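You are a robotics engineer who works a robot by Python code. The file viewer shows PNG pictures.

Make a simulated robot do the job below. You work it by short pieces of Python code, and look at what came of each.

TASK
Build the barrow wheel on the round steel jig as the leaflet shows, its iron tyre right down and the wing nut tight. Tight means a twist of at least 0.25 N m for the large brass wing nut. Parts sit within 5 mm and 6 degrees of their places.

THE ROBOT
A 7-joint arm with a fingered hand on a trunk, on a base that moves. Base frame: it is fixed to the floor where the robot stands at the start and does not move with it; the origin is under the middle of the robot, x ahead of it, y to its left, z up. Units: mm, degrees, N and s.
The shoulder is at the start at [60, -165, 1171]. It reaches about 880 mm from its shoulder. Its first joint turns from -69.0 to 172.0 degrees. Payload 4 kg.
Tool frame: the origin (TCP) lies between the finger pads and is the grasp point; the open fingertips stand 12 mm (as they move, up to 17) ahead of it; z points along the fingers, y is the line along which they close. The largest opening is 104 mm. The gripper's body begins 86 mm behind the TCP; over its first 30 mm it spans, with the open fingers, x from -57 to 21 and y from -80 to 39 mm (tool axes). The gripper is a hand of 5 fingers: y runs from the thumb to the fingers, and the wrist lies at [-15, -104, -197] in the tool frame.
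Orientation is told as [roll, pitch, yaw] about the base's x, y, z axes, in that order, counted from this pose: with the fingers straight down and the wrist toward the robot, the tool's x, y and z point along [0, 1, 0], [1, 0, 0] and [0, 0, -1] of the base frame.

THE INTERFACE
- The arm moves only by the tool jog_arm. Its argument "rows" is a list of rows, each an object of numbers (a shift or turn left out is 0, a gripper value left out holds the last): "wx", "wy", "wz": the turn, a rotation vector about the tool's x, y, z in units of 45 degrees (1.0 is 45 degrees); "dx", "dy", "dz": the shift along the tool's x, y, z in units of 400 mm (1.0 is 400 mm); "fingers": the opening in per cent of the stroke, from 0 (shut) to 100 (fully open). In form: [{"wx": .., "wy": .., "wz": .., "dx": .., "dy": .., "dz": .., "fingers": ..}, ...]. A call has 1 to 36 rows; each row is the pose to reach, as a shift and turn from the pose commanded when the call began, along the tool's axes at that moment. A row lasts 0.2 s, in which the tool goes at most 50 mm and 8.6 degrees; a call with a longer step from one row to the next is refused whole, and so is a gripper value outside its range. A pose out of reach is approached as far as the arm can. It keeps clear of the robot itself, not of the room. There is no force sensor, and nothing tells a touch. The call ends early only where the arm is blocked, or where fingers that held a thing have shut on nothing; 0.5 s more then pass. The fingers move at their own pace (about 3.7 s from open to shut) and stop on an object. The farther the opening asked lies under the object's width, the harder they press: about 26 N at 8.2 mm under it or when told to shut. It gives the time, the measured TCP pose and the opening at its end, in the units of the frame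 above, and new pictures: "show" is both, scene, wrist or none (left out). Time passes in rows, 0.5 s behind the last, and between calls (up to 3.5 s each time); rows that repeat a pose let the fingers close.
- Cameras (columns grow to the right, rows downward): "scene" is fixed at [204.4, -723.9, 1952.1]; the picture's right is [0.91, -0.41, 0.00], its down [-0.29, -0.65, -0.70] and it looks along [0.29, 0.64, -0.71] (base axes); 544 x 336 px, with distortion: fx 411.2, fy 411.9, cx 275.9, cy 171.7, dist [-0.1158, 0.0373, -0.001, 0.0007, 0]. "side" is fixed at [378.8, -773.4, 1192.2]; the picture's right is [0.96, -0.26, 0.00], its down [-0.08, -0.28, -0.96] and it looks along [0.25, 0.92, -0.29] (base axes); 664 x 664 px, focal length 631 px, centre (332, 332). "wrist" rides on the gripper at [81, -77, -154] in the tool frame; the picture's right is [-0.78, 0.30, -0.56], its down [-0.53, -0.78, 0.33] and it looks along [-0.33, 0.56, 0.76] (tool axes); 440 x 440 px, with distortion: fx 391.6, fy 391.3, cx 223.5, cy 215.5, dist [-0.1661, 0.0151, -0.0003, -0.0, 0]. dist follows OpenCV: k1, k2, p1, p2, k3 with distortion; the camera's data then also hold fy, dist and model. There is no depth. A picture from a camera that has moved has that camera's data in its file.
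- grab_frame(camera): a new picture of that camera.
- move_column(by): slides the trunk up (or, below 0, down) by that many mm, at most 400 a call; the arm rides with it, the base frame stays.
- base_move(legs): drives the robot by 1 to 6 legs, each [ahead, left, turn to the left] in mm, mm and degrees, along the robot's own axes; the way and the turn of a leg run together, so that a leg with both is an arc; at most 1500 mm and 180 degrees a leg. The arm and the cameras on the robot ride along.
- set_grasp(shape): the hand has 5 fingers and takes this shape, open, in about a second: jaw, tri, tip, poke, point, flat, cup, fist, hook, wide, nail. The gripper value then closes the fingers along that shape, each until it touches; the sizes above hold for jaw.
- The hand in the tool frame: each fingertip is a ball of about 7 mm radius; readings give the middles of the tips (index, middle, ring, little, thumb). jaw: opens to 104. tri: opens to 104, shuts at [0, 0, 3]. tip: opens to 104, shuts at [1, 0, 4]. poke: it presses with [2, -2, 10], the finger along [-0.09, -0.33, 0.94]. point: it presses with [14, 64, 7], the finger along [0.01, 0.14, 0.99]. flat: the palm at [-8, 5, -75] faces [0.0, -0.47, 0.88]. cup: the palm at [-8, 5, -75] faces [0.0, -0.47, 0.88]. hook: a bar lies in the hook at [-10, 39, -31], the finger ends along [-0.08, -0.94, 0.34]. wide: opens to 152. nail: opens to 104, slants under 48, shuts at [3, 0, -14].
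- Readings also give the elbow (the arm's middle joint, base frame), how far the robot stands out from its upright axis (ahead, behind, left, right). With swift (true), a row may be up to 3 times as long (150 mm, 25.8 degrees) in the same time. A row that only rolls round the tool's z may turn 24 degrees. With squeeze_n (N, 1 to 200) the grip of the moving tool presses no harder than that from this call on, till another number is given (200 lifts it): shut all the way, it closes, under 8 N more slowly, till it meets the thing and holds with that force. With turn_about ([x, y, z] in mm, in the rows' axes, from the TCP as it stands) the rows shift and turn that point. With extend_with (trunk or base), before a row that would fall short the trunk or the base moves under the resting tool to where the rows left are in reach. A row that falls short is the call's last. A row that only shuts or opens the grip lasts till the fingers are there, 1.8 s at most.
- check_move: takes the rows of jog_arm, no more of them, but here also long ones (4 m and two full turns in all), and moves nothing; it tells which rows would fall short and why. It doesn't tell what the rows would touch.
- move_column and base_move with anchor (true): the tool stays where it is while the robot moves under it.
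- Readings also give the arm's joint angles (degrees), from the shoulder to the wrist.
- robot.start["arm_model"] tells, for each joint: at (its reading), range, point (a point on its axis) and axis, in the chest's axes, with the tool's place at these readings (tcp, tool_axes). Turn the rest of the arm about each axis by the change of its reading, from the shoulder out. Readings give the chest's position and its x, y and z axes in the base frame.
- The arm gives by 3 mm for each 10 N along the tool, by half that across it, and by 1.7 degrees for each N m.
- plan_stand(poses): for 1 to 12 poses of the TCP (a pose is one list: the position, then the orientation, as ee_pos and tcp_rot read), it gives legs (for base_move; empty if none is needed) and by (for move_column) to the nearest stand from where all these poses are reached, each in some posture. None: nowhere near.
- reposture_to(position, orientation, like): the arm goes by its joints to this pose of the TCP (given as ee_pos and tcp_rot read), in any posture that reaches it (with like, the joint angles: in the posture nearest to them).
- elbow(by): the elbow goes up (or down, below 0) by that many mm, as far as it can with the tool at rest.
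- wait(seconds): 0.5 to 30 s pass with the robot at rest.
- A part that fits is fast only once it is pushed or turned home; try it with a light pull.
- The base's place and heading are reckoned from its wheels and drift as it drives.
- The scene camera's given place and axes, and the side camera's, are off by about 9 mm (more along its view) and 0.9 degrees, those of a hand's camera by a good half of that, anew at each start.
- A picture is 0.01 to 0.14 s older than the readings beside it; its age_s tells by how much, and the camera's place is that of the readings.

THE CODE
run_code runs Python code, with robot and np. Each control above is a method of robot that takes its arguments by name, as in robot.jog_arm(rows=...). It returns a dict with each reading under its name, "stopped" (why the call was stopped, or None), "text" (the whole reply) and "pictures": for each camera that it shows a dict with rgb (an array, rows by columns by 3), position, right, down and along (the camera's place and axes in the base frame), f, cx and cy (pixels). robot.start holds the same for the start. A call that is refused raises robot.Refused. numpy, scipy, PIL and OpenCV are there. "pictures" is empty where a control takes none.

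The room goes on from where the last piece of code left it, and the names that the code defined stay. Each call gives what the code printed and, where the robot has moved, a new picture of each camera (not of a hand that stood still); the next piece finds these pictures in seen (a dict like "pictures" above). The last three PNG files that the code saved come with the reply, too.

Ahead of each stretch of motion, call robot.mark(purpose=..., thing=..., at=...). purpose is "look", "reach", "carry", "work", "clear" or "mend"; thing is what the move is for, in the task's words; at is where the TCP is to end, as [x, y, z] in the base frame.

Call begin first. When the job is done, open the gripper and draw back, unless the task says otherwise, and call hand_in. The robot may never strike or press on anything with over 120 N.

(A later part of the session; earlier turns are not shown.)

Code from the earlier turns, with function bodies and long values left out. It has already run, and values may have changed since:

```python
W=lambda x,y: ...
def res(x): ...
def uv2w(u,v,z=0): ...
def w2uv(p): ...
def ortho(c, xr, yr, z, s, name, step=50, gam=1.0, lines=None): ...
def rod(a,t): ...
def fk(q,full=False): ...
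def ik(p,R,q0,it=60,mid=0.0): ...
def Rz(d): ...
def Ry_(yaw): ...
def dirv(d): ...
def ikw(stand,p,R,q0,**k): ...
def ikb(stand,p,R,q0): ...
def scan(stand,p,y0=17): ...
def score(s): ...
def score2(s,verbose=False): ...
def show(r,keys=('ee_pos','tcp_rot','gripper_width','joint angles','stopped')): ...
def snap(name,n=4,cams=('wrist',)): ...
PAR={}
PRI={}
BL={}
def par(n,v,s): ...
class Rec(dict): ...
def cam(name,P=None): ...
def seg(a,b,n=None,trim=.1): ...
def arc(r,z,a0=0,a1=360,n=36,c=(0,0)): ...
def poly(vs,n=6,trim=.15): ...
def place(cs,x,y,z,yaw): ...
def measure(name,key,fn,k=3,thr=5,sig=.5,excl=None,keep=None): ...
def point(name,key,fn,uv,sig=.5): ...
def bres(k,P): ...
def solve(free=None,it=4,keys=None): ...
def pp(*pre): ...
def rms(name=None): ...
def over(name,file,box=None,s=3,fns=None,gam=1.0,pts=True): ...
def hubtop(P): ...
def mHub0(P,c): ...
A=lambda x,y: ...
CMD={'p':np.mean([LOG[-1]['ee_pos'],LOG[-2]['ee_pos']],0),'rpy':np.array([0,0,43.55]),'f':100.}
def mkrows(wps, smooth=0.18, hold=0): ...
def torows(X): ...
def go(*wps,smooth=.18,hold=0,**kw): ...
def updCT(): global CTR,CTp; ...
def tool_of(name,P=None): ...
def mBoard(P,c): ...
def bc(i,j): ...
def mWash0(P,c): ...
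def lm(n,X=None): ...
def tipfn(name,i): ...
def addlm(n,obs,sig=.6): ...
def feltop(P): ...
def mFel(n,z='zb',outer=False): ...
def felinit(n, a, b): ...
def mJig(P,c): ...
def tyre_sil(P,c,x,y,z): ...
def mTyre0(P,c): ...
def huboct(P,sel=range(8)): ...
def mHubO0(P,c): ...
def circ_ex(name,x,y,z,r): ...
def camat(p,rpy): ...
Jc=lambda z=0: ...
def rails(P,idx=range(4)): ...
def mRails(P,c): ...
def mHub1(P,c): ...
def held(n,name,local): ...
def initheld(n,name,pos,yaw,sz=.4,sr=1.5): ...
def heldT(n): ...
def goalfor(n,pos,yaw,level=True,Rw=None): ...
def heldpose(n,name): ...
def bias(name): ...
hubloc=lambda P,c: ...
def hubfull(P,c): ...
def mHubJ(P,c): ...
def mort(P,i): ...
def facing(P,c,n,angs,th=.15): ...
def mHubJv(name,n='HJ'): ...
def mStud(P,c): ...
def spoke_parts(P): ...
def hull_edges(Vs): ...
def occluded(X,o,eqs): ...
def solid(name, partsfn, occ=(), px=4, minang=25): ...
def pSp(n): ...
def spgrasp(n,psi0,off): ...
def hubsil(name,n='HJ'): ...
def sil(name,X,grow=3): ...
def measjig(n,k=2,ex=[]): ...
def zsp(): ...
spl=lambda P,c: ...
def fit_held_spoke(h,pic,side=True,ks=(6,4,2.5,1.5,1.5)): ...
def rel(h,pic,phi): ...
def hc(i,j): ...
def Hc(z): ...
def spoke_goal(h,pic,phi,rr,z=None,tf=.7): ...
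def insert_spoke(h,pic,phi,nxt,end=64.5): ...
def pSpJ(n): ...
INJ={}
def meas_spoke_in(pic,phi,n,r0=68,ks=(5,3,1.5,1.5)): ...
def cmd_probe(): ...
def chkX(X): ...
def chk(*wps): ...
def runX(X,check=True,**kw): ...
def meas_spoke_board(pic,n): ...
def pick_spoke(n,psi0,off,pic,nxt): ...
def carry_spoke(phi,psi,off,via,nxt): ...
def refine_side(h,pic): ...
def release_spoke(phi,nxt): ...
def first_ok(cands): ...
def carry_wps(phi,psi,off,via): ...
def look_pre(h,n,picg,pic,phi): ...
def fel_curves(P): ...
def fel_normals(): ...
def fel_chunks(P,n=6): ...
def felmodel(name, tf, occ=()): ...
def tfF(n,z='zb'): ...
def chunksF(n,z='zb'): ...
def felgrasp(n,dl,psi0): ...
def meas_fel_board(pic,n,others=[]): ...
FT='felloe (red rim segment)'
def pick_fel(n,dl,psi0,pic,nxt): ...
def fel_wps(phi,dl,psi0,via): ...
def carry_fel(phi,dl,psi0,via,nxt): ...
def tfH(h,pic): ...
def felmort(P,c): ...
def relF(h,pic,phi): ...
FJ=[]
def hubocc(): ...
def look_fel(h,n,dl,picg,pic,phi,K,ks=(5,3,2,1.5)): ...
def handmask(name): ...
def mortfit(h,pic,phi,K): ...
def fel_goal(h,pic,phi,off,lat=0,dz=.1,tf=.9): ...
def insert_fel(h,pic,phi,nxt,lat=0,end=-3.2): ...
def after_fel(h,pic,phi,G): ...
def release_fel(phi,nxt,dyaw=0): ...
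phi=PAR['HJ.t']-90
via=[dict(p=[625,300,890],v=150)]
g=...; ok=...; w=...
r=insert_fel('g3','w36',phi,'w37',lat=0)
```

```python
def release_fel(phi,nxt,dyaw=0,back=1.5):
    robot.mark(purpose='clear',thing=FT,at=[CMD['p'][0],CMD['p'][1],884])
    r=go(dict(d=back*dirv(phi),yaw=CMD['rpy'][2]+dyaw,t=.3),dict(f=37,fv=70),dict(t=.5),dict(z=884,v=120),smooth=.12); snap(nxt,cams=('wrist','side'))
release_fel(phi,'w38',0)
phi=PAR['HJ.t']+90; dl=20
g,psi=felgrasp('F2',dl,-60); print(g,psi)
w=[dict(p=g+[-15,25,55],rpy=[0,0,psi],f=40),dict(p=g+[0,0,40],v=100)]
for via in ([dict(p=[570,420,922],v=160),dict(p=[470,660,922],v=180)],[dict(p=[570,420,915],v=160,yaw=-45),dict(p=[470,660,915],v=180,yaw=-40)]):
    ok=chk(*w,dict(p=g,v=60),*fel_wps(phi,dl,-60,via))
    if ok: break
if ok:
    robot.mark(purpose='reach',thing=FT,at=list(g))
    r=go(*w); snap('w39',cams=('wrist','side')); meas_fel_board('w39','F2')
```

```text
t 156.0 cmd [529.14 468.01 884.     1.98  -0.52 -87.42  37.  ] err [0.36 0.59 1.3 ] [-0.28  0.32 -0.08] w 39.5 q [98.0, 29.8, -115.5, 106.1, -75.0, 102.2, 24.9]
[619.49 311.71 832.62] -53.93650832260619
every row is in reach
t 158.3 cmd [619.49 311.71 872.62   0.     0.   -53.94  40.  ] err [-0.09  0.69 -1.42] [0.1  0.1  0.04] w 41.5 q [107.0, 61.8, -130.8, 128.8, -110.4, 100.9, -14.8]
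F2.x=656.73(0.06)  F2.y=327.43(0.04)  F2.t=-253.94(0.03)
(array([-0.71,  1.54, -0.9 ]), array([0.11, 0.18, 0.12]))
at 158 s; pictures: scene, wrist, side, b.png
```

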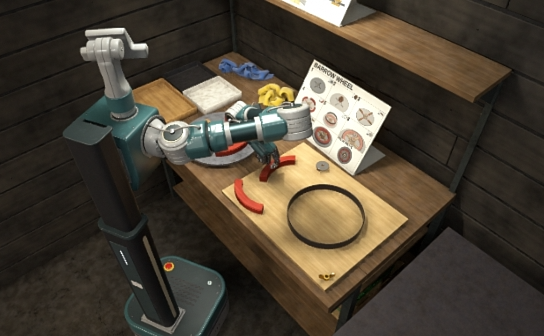

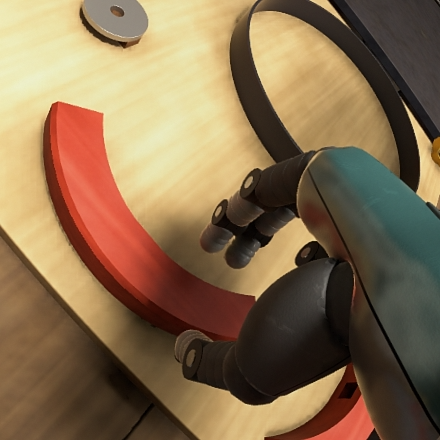

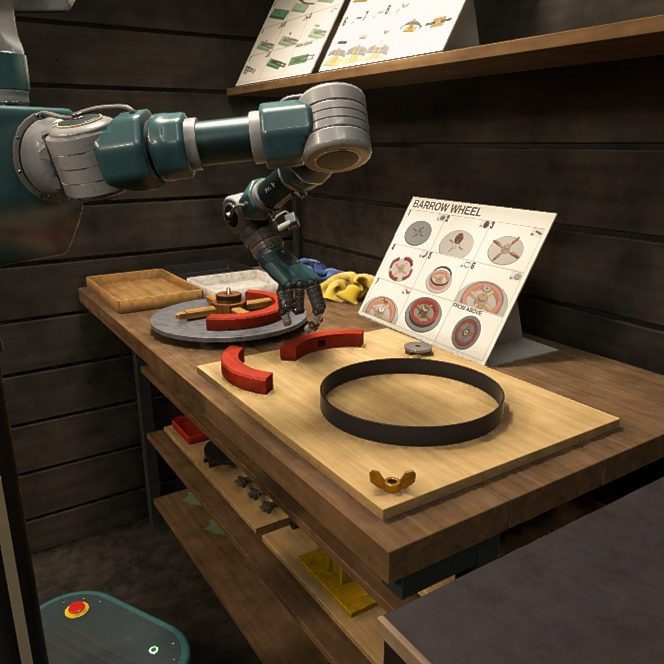

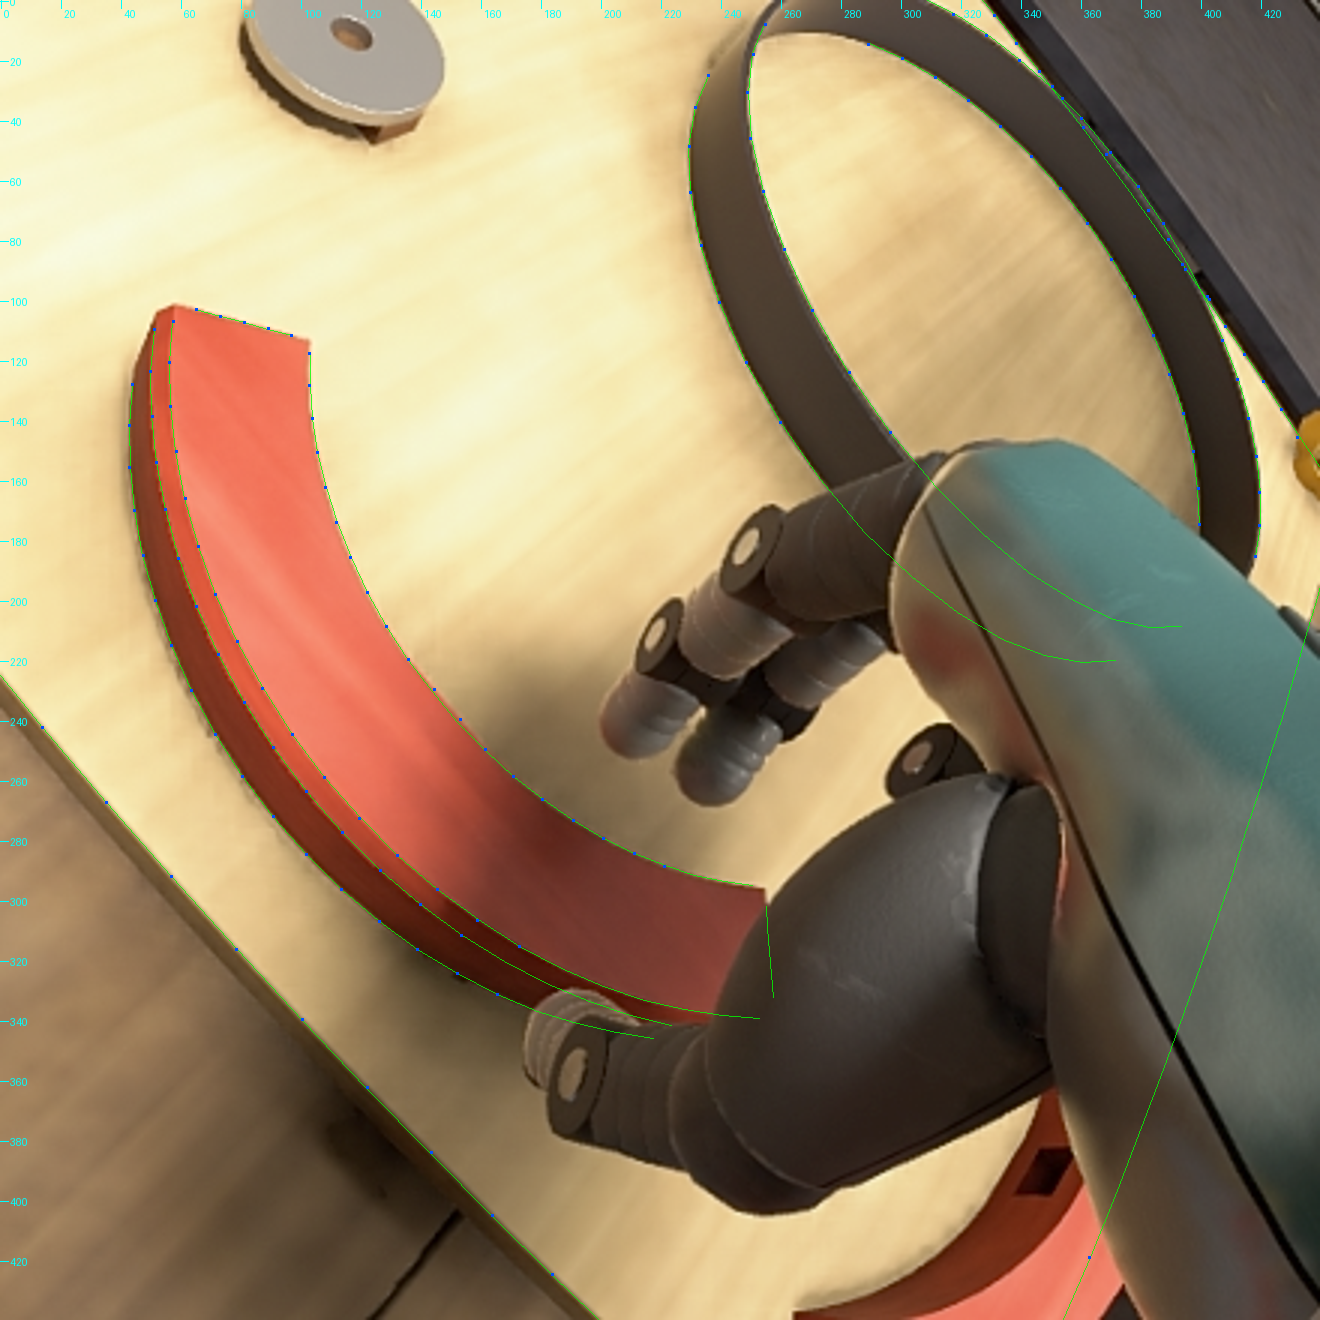

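```python
r=pick_fel('F2',dl,-60,'w39','w40')
if 21<r['gripper_width']<32:
    r=carry_fel(phi,dl,-60,via,'w41'); look_fel('g2','F2',dl,'w40','w41',phi,'Kd',ks=(7,5,3,2,1.5))
```

```text
t 162.0 cmd [620.21 310.2  833.53  -0.08  -0.13 -54.02  14.  ] err [1.29 1.5  1.77] [-0.22 -0.07 -0.08] w 26.1 q [99.2, 60.4, -129.3, 125.4, -114.6, 98.4, -13.5]
[[8.8, 20.8, 3.7], [-8.1, 20.7, 2.4], [-25.2, -5.2, -64.7], [-37.0, -6.0, -70.8], [0.9, -16.7, 2.7]]
t 167.5 cmd [449.82 701.89 847.5   -0.08  -0.13 -53.8   14.  ] err [ 0.08 -0.69 -0.1 ] [-0.02  0.03  0.  ] w 24.9 q [81.5, -9.0, -101.2, 61.0, -100.4, 113.7, -12.4]
g2.x=2.21(0.00)  g2.y=-1.96(0.00)  g2.z=-5.56(0.00)  g2.rx=-0.21(0.00)  g2.ry=-0.17(0.00)  g2.rz=160.08(0.00)
Kd.r=67.93(0.20)  Kd.l=0.32(0.13)  Kd.t=106.30(0.10)  Kd.z=14.14(0.20)  g2.x=1.98(0.14)  g2.y=-2.02(0.19)  g2.z=-5.41(0.23)  g2.rx=0.63(0.13)  g2.ry=-0.03(0.19)  g2.rz=160.05(0.14)
(array([-1.42,  1.02, -0.16]), array([-0.05,  0.14,  0.18])) (array([27.85,  3.22,  1.42]), array([ 0.75, -0.  ,  0.22]))
at 168 s; pictures: scene, wrist, side, a.png, b.png
```

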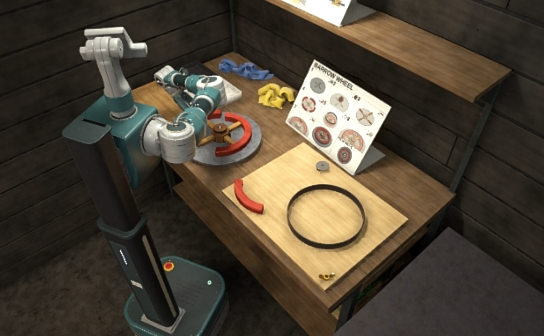

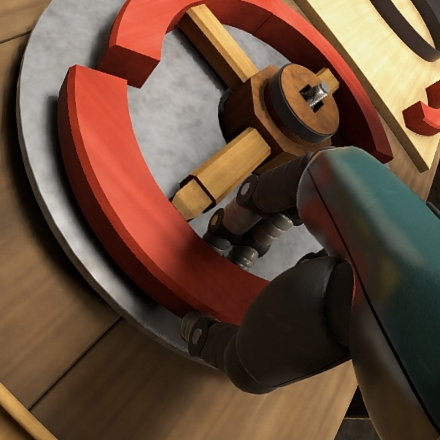

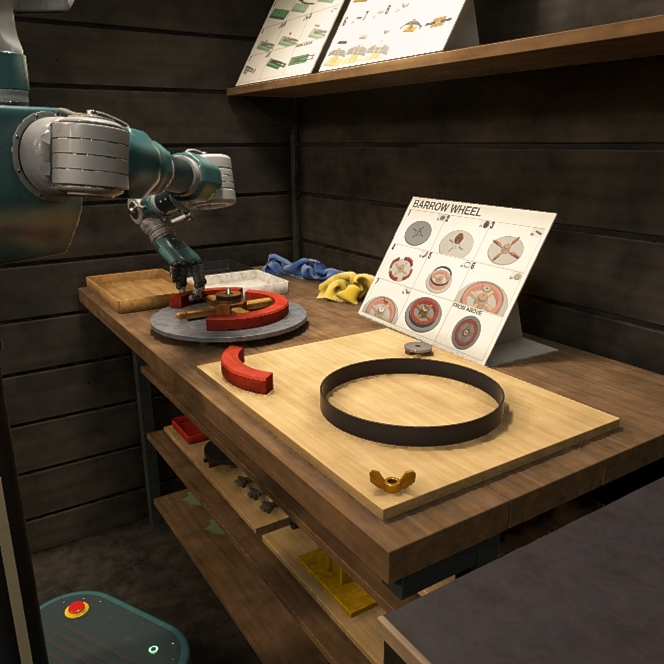

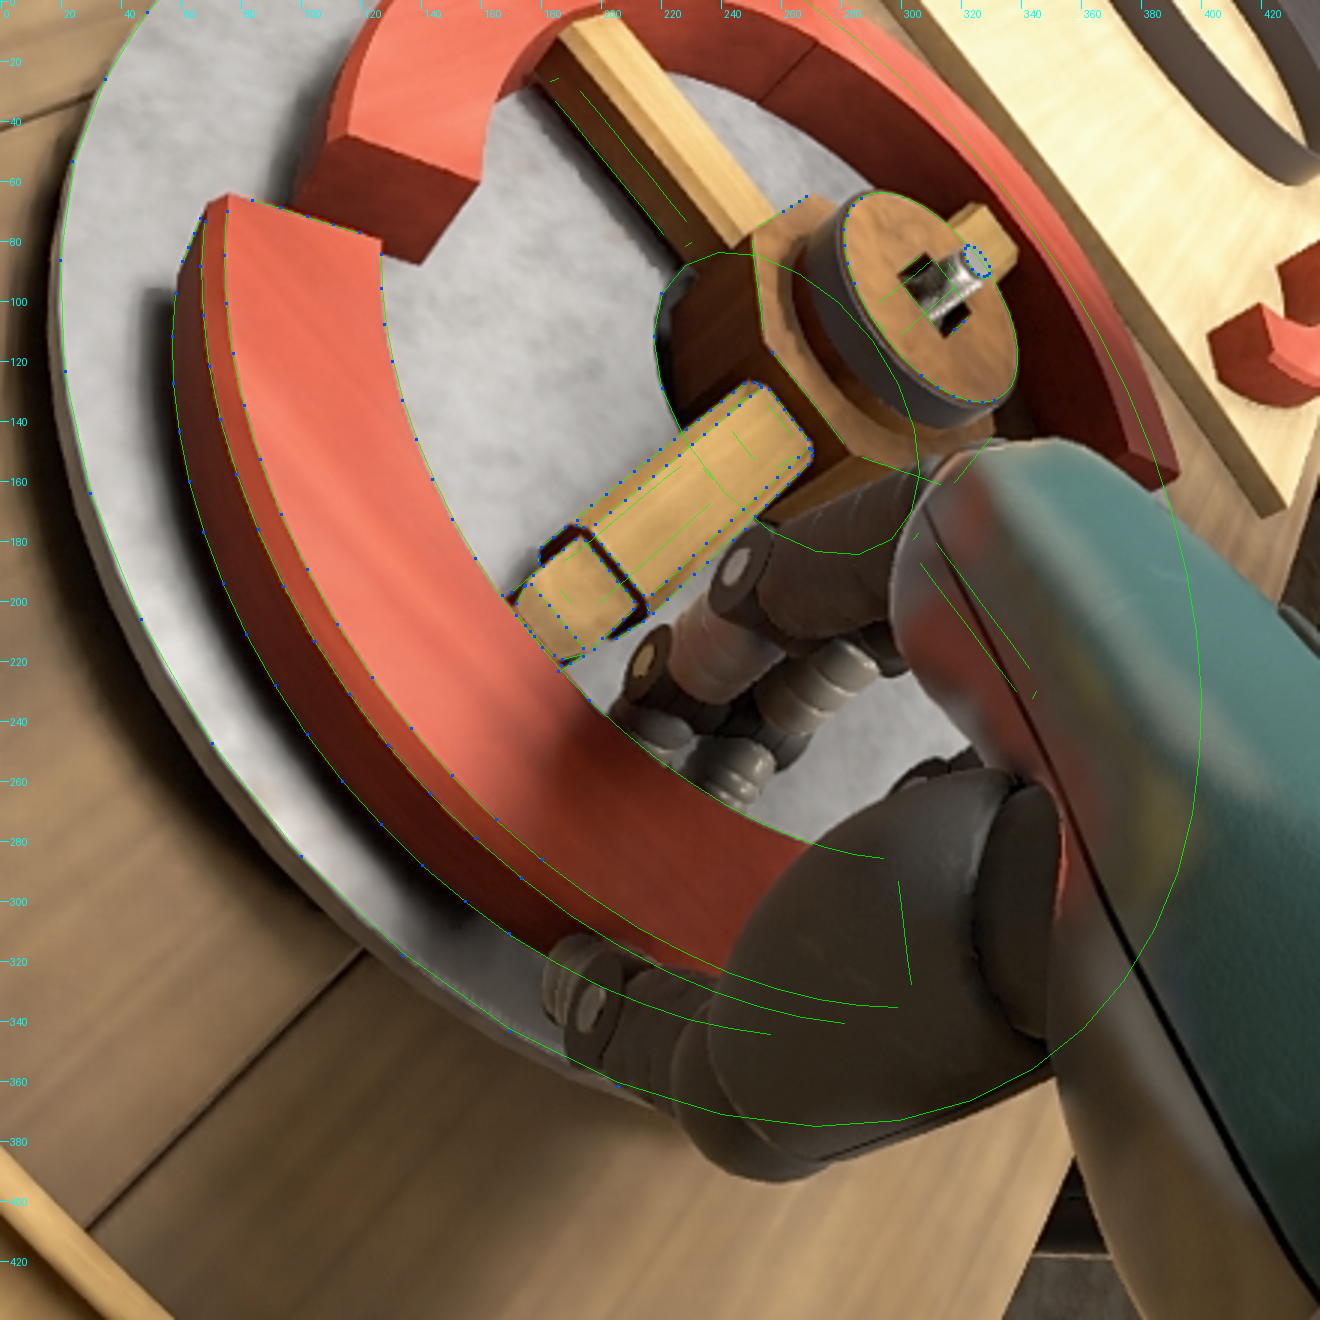

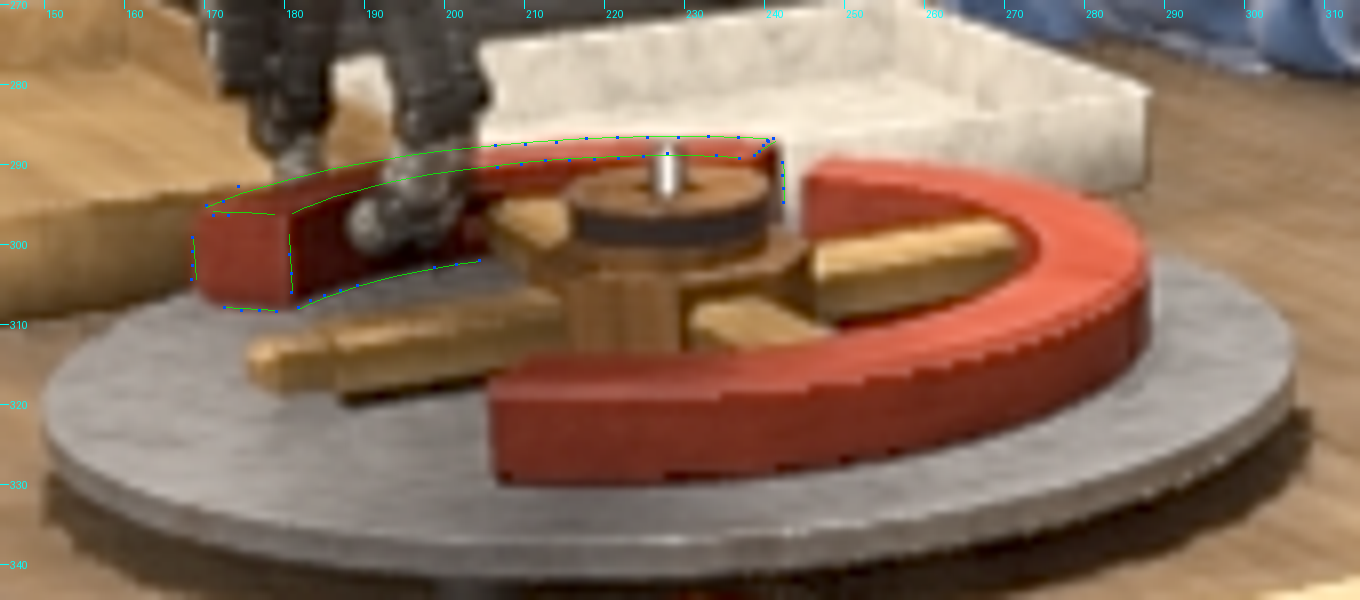

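```python
r=insert_fel('g2','w41',phi,'w42',lat=.3); after_fel('g2','w42',phi,'Gd')
```

```text
t 170.4 cmd [461.26 673.04 845.68   0.57  -0.36 -54.02  14.  ] err [-0.26  0.96  1.12] [ 0.03  0.06 -0.08] w 25.0 q [81.6, -3.3, -101.3, 69.9, -100.0, 113.9, -8.2]
[[8.0, 19.7, 3.7], [-7.7, 19.7, 3.0], [-25.4, -4.7, -66.0], [-37.0, -6.0, -70.8], [-1.1, -19.2, 1.5]]
g2b.x=1.03(0.22)  g2b.y=-1.89(0.43)  g2b.z=-5.78(0.40)  g2b.rx=-0.71(0.26)  g2b.ry=0.27(0.35)  g2b.rz=159.95(0.27)
(array([-1.98,  1.9 , -0.04]), array([-0.28,  0.19,  0.27])) [-1.35  0.24  0.54] [-1.05  0.33 -0.  ]
at 170 s; pictures: scene, wrist, side, a.png, b.png
```

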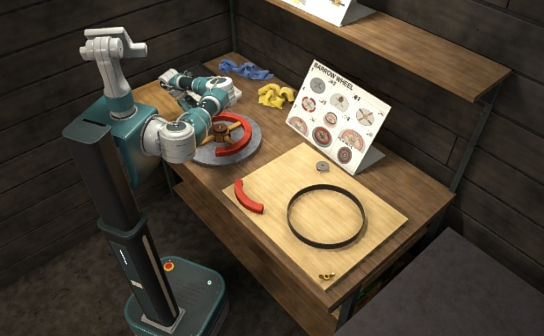

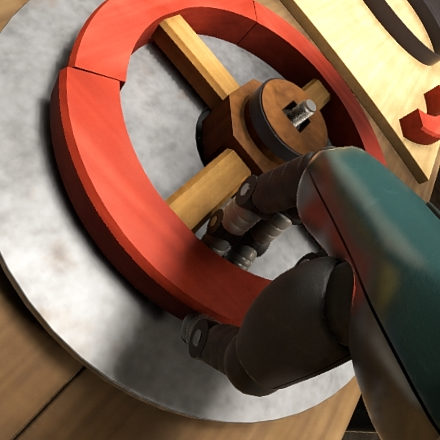

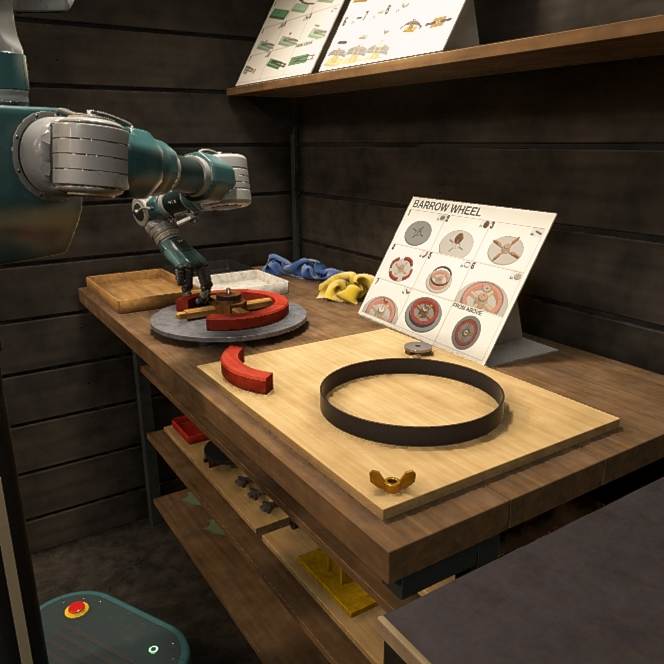

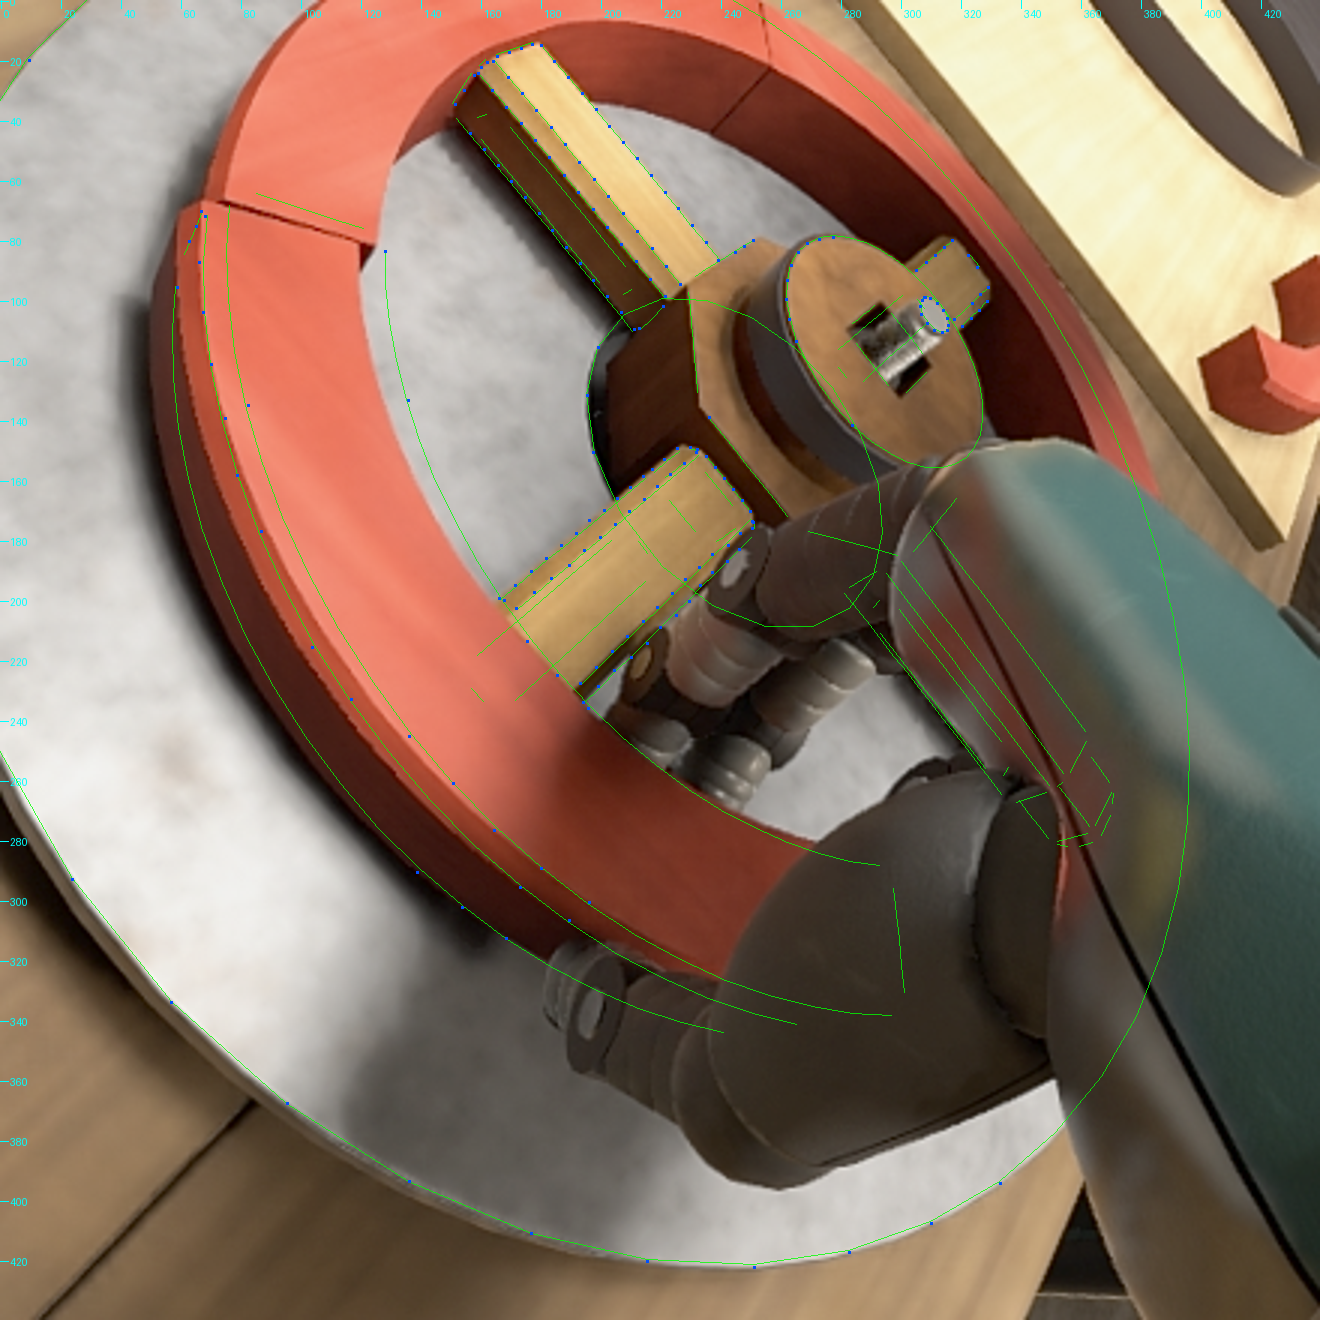

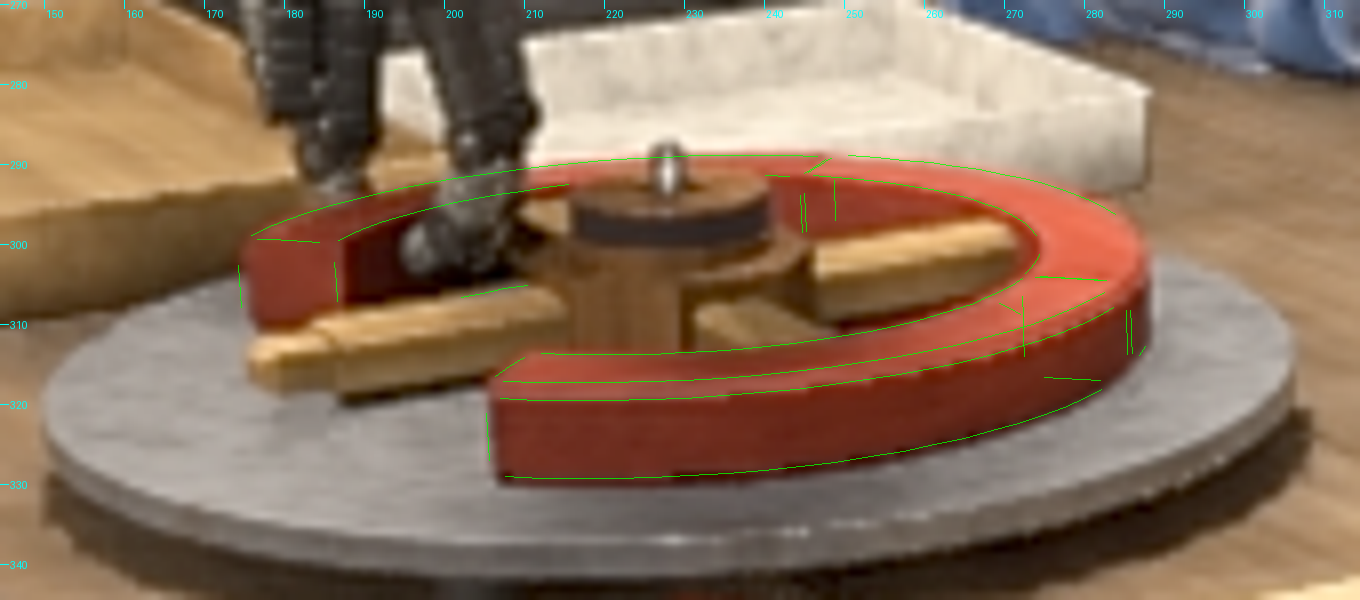

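```python
PHI={'Gb':0,'Gd':90,'Ga':180,'Gc':-90}
def relG(G):
    ph=PAR['J.t']+PHI[G]; d=Rz(ph).T@(np.array([PAR[G+'.x'],PAR[G+'.y'],0])-Jc())-[115,0,0]
    X=tfF(G,'zj')(lambda P,c:[arc(130,0,-45,45,5)-[115,0,0]])(PAR,None)[0]
    return f"{G}: out {d[0]:.2f} lat {d[1]:.2f} yaw {(PAR[G+'.t']-ph+180)%360-180:.2f} R {np.linalg.norm(X[:,:2]-Jc()[:2],axis=1)}"
def fitwheel(pics,ks=(4,2.5,1.5)):
    for k in list(BL):
        if k[1][0] in 'GK': del BL[k]
    for G in FJ:
        for a in 'xyt': PRI[G+'.'+a]=(PAR[G+'.'+a],1.5)
    for k in ks:
        sp=sum([pSpJ(m)(PAR,None) for m in INJ.values()],[]); ch=sum([chunksF(q,'zj') for q in FJ],[])
        for pic in pics:
            sidep=pic.endswith('side')
            if not sidep: measjig(pic,k,[sil(pic,v) for v in ch+sp]); measure(pic,'hub',mHubJv(pic),k=k,thr=3,sig=1,excl=[sil(pic,v) for v in sp])
            for G in FJ:
                others=sum([chunksF(q,'zj') for q in FJ if q!=G],[])
                measure(pic,G,felmodel(pic,tfF(G,'zj'),sp+others+hubocc()),k=min(k,1.25) if sidep else k,thr=4)
        solve([p+':' for p in pics]+FJ,it=3)
    for G in FJ: print(relG(G))
PAR['Gd.t']+=2.3; PAR['Gd.x']+=1.2*dirv(106)[0];PAR['Gd.y']+=1.2*dirv(106)[1]
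fitwheel(['w42']); over('w42','a.png',gam=.8); print(bias('w42'))
```

```text
Gb: out -0.12 lat 0.00 yaw 0.51 R [130.63 130.28 129.88 129.5  129.2 ]
Gc: out -0.18 lat 1.22 yaw 0.34 R [129.5  129.64 129.83 130.05 130.26]
Gd: out -0.37 lat -0.39 yaw 1.87 R [132.64 131.23 129.62 128.06 126.79]
(array([-1.12,  2.41, -0.01]), array([-0.08,  0.12, -0.11]))
at 170 s; pictures: a.png
```

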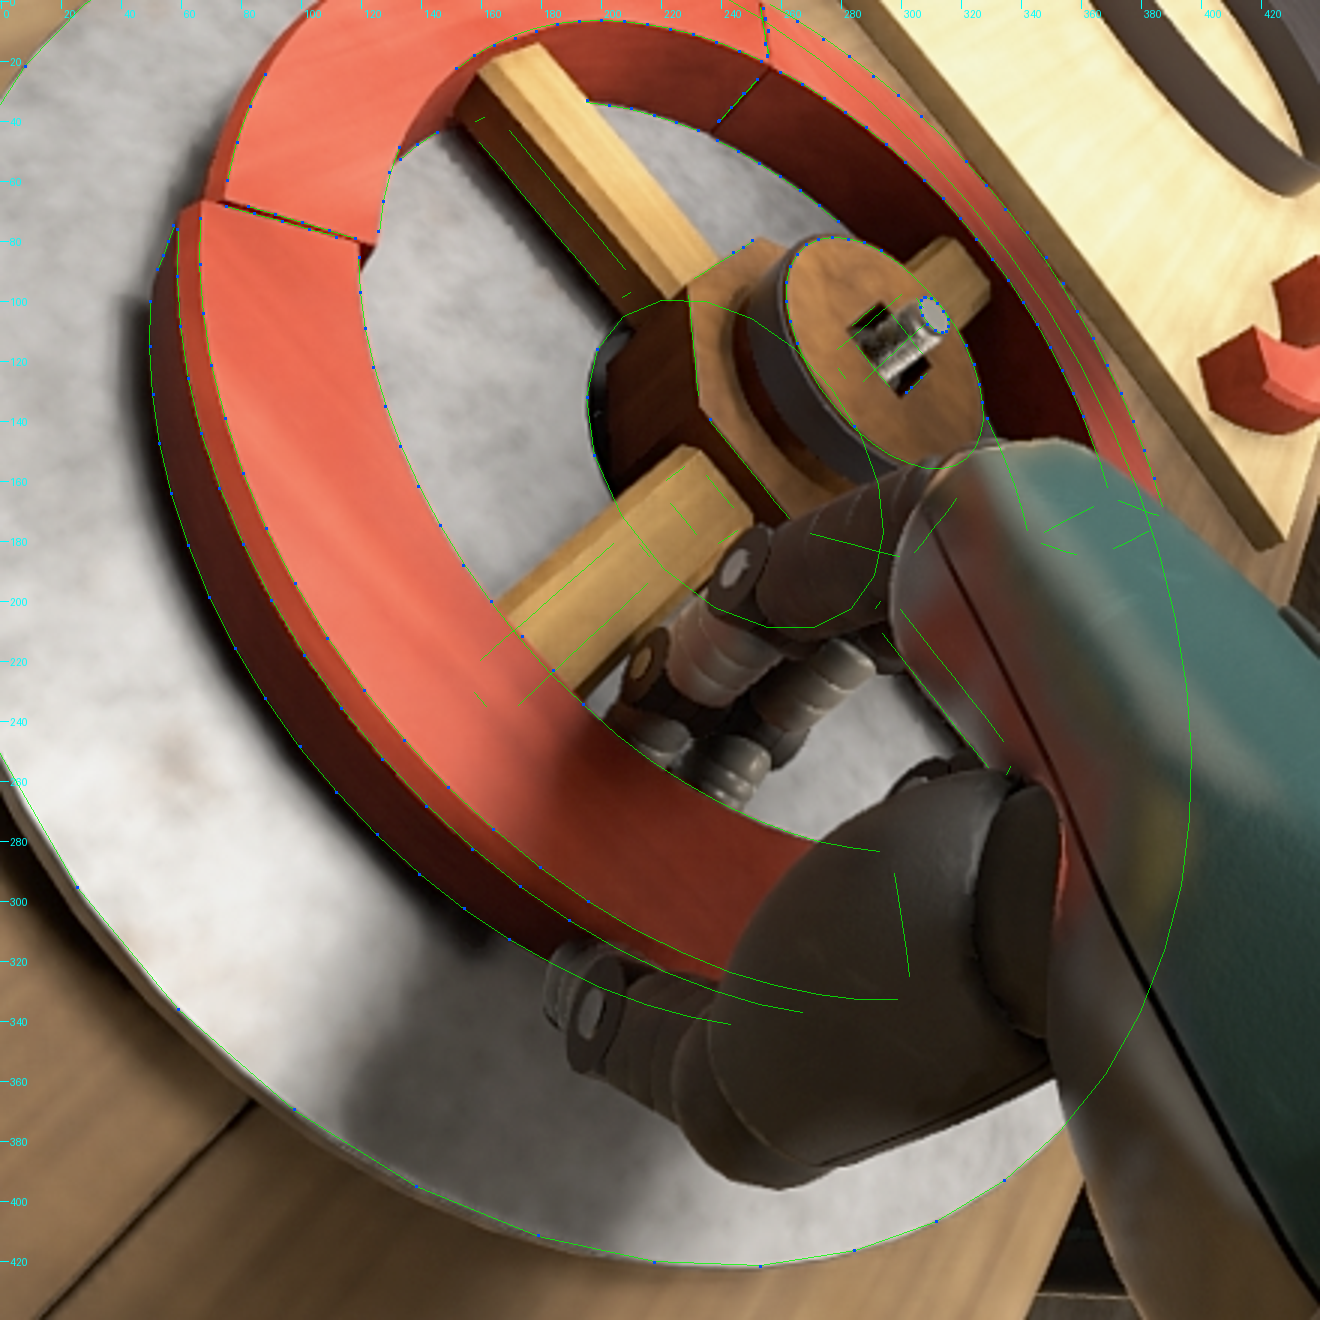

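```python
def fel_goal_turn(h,pic,phi,off,dy,lat=0):
    p,e=fel_goal(h,pic,phi,off,lat); m=Jc(p[2])+110*dirv(phi); return m+Rz(dy)@(p-m),e+[0,0,dy]
p,e=fel_goal_turn('g2','w41',phi,-.5,-.6)
robot.mark(purpose='work',thing=FT,at=list(p))
r=go(dict(p=p,rpy=e,v=10),smooth=.1); snap('w43')
PAR['Gd.t']-=1.9; fitwheel(['w43']); over('w43','a.png',gam=.8); print(bias('w43'))
```

```text
t 171.6 cmd [460.39 676.01 845.68   0.57  -0.36 -54.62  14.  ] err [1.61 0.59 0.62] [-0.07 -0.14 -0.08] w 24.9 q [81.6, -3.8, -101.3, 68.7, -99.8, 114.0, -8.4]
Gb: out -0.11 lat 0.13 yaw 0.59 R [130.66 130.3  129.89 129.5  129.18]
Gc: out 0.12 lat 1.75 yaw 0.70 R [129.85 129.99 130.13 130.26 130.34]
Gd: out 0.34 lat -1.70 yaw 0.58 R [132.27 131.42 130.35 129.23 128.21]
(array([0.05, 1.37, 0.34]), array([-0.22,  0.03, -0.01]))
at 172 s; pictures: scene, wrist, side, a.png
```

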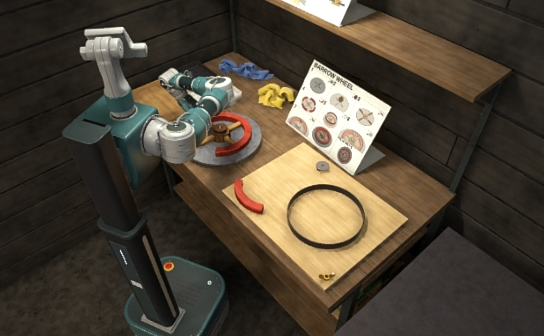

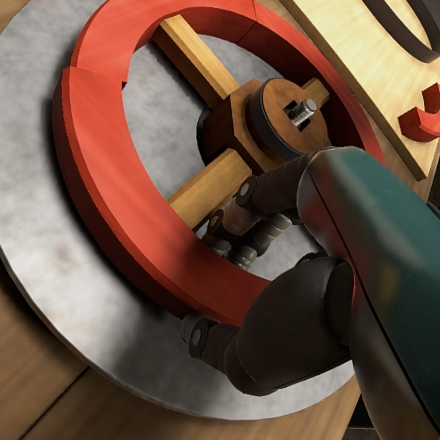

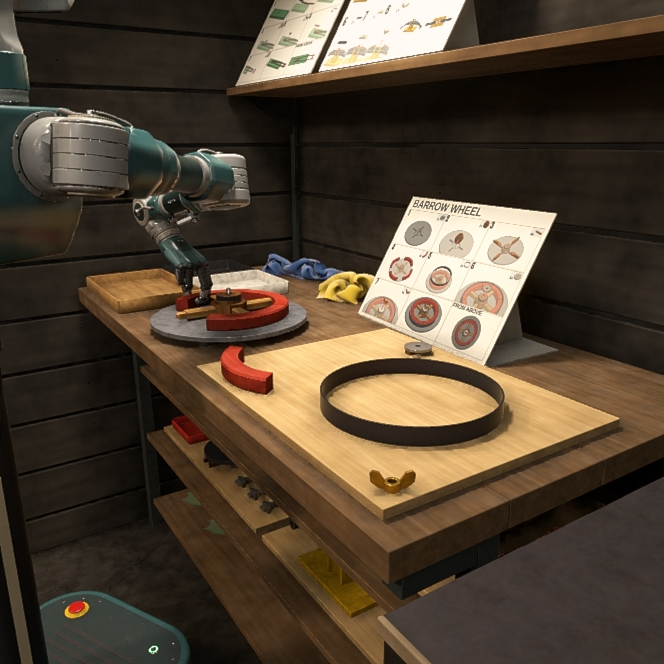

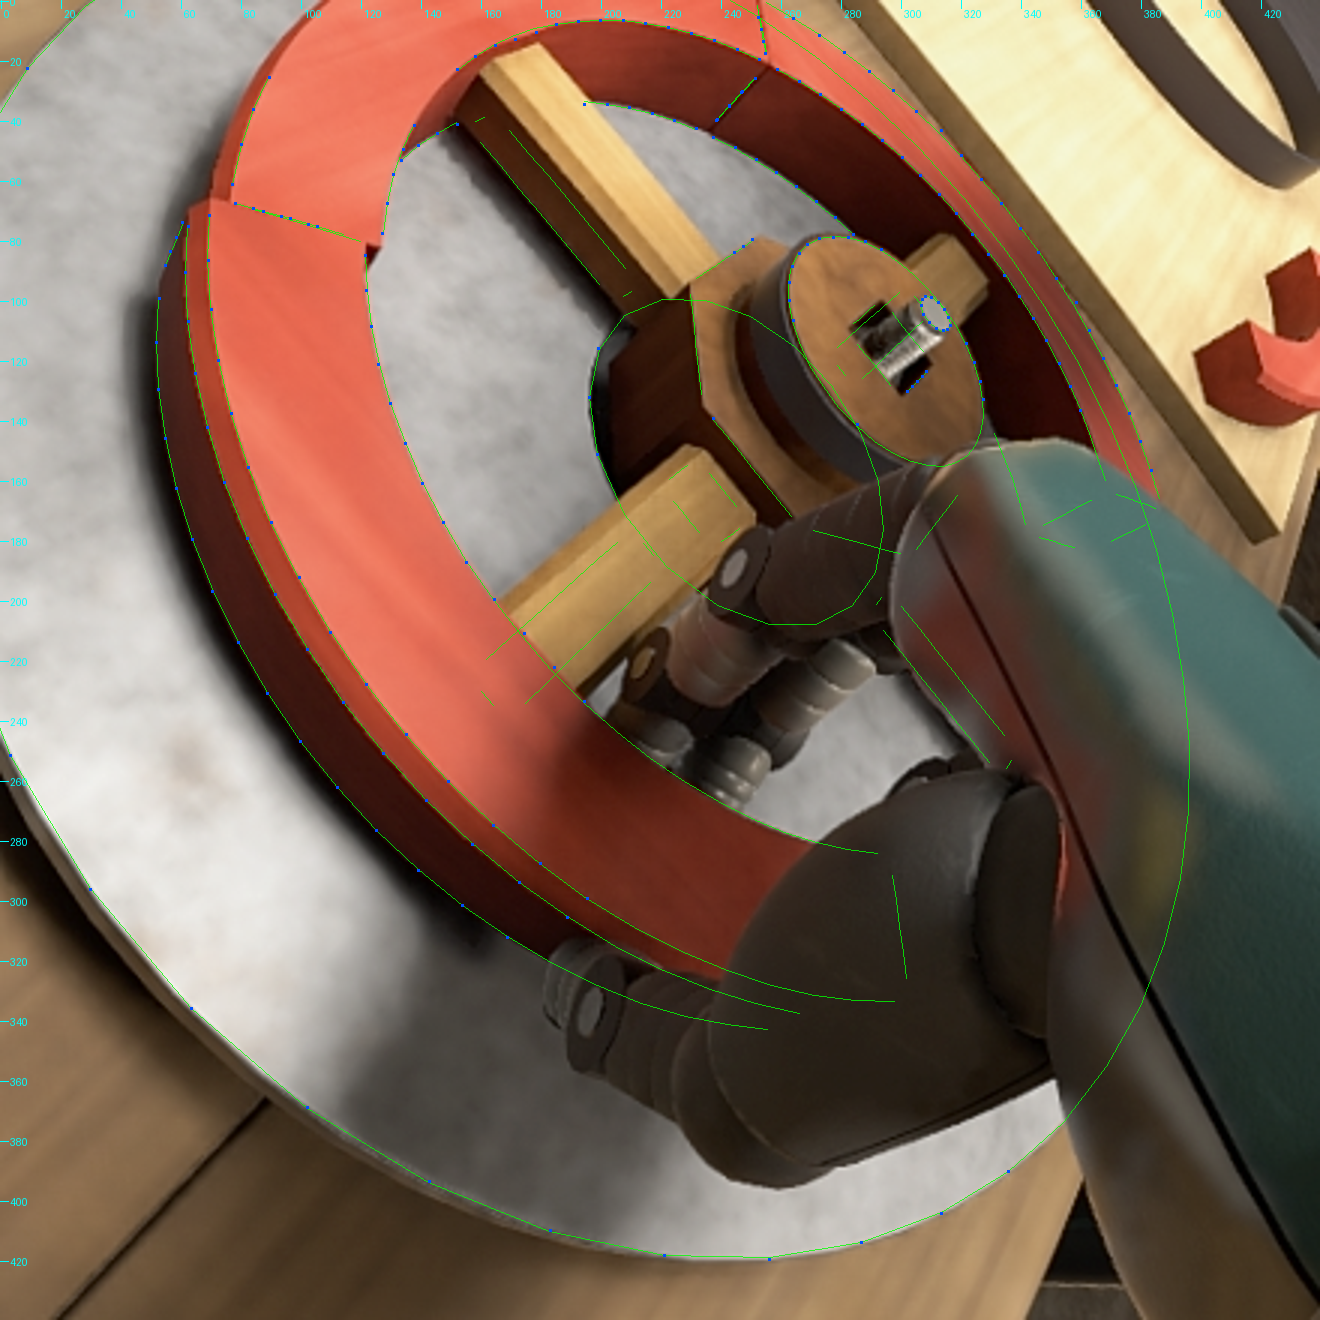

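```python
p,e=fel_goal_turn('g2','w41',phi,-1.0,-.7,lat=2.3)
robot.mark(purpose='work',thing=FT,at=list(p))
r=go(dict(p=p,rpy=e,v=8),smooth=.1); snap('w44')
for a,v in zip('xy',2*dirv(phi+90)): PAR['Gd.'+a]+=v
fitwheel(['w44']); over('w44','a.png',gam=.8); print(bias('w44'))
```

```text
t 172.7 cmd [458.29 674.97 845.68   0.57  -0.36 -54.72  14.  ] err [-0.09  0.53  1.12] [-0.07 -0.14  0.02] w 24.4 q [81.5, -3.9, -101.2, 69.1, -99.8, 114.1, -8.0]
Gb: out -0.19 lat 0.36 yaw 0.69 R [130.58 130.21 129.81 129.44 129.15]
Gc: out 0.10 lat 1.73 yaw 0.68 R [129.82 129.97 130.11 130.24 130.34]
Gd: out 0.21 lat -0.13 yaw -0.46 R [129.59 129.89 130.21 130.5  130.71]
(array([-0.34,  1.62, -0.01]), array([-0.19,  0.  ,  0.18]))
at 173 s; pictures: scene, wrist, side, a.png
```

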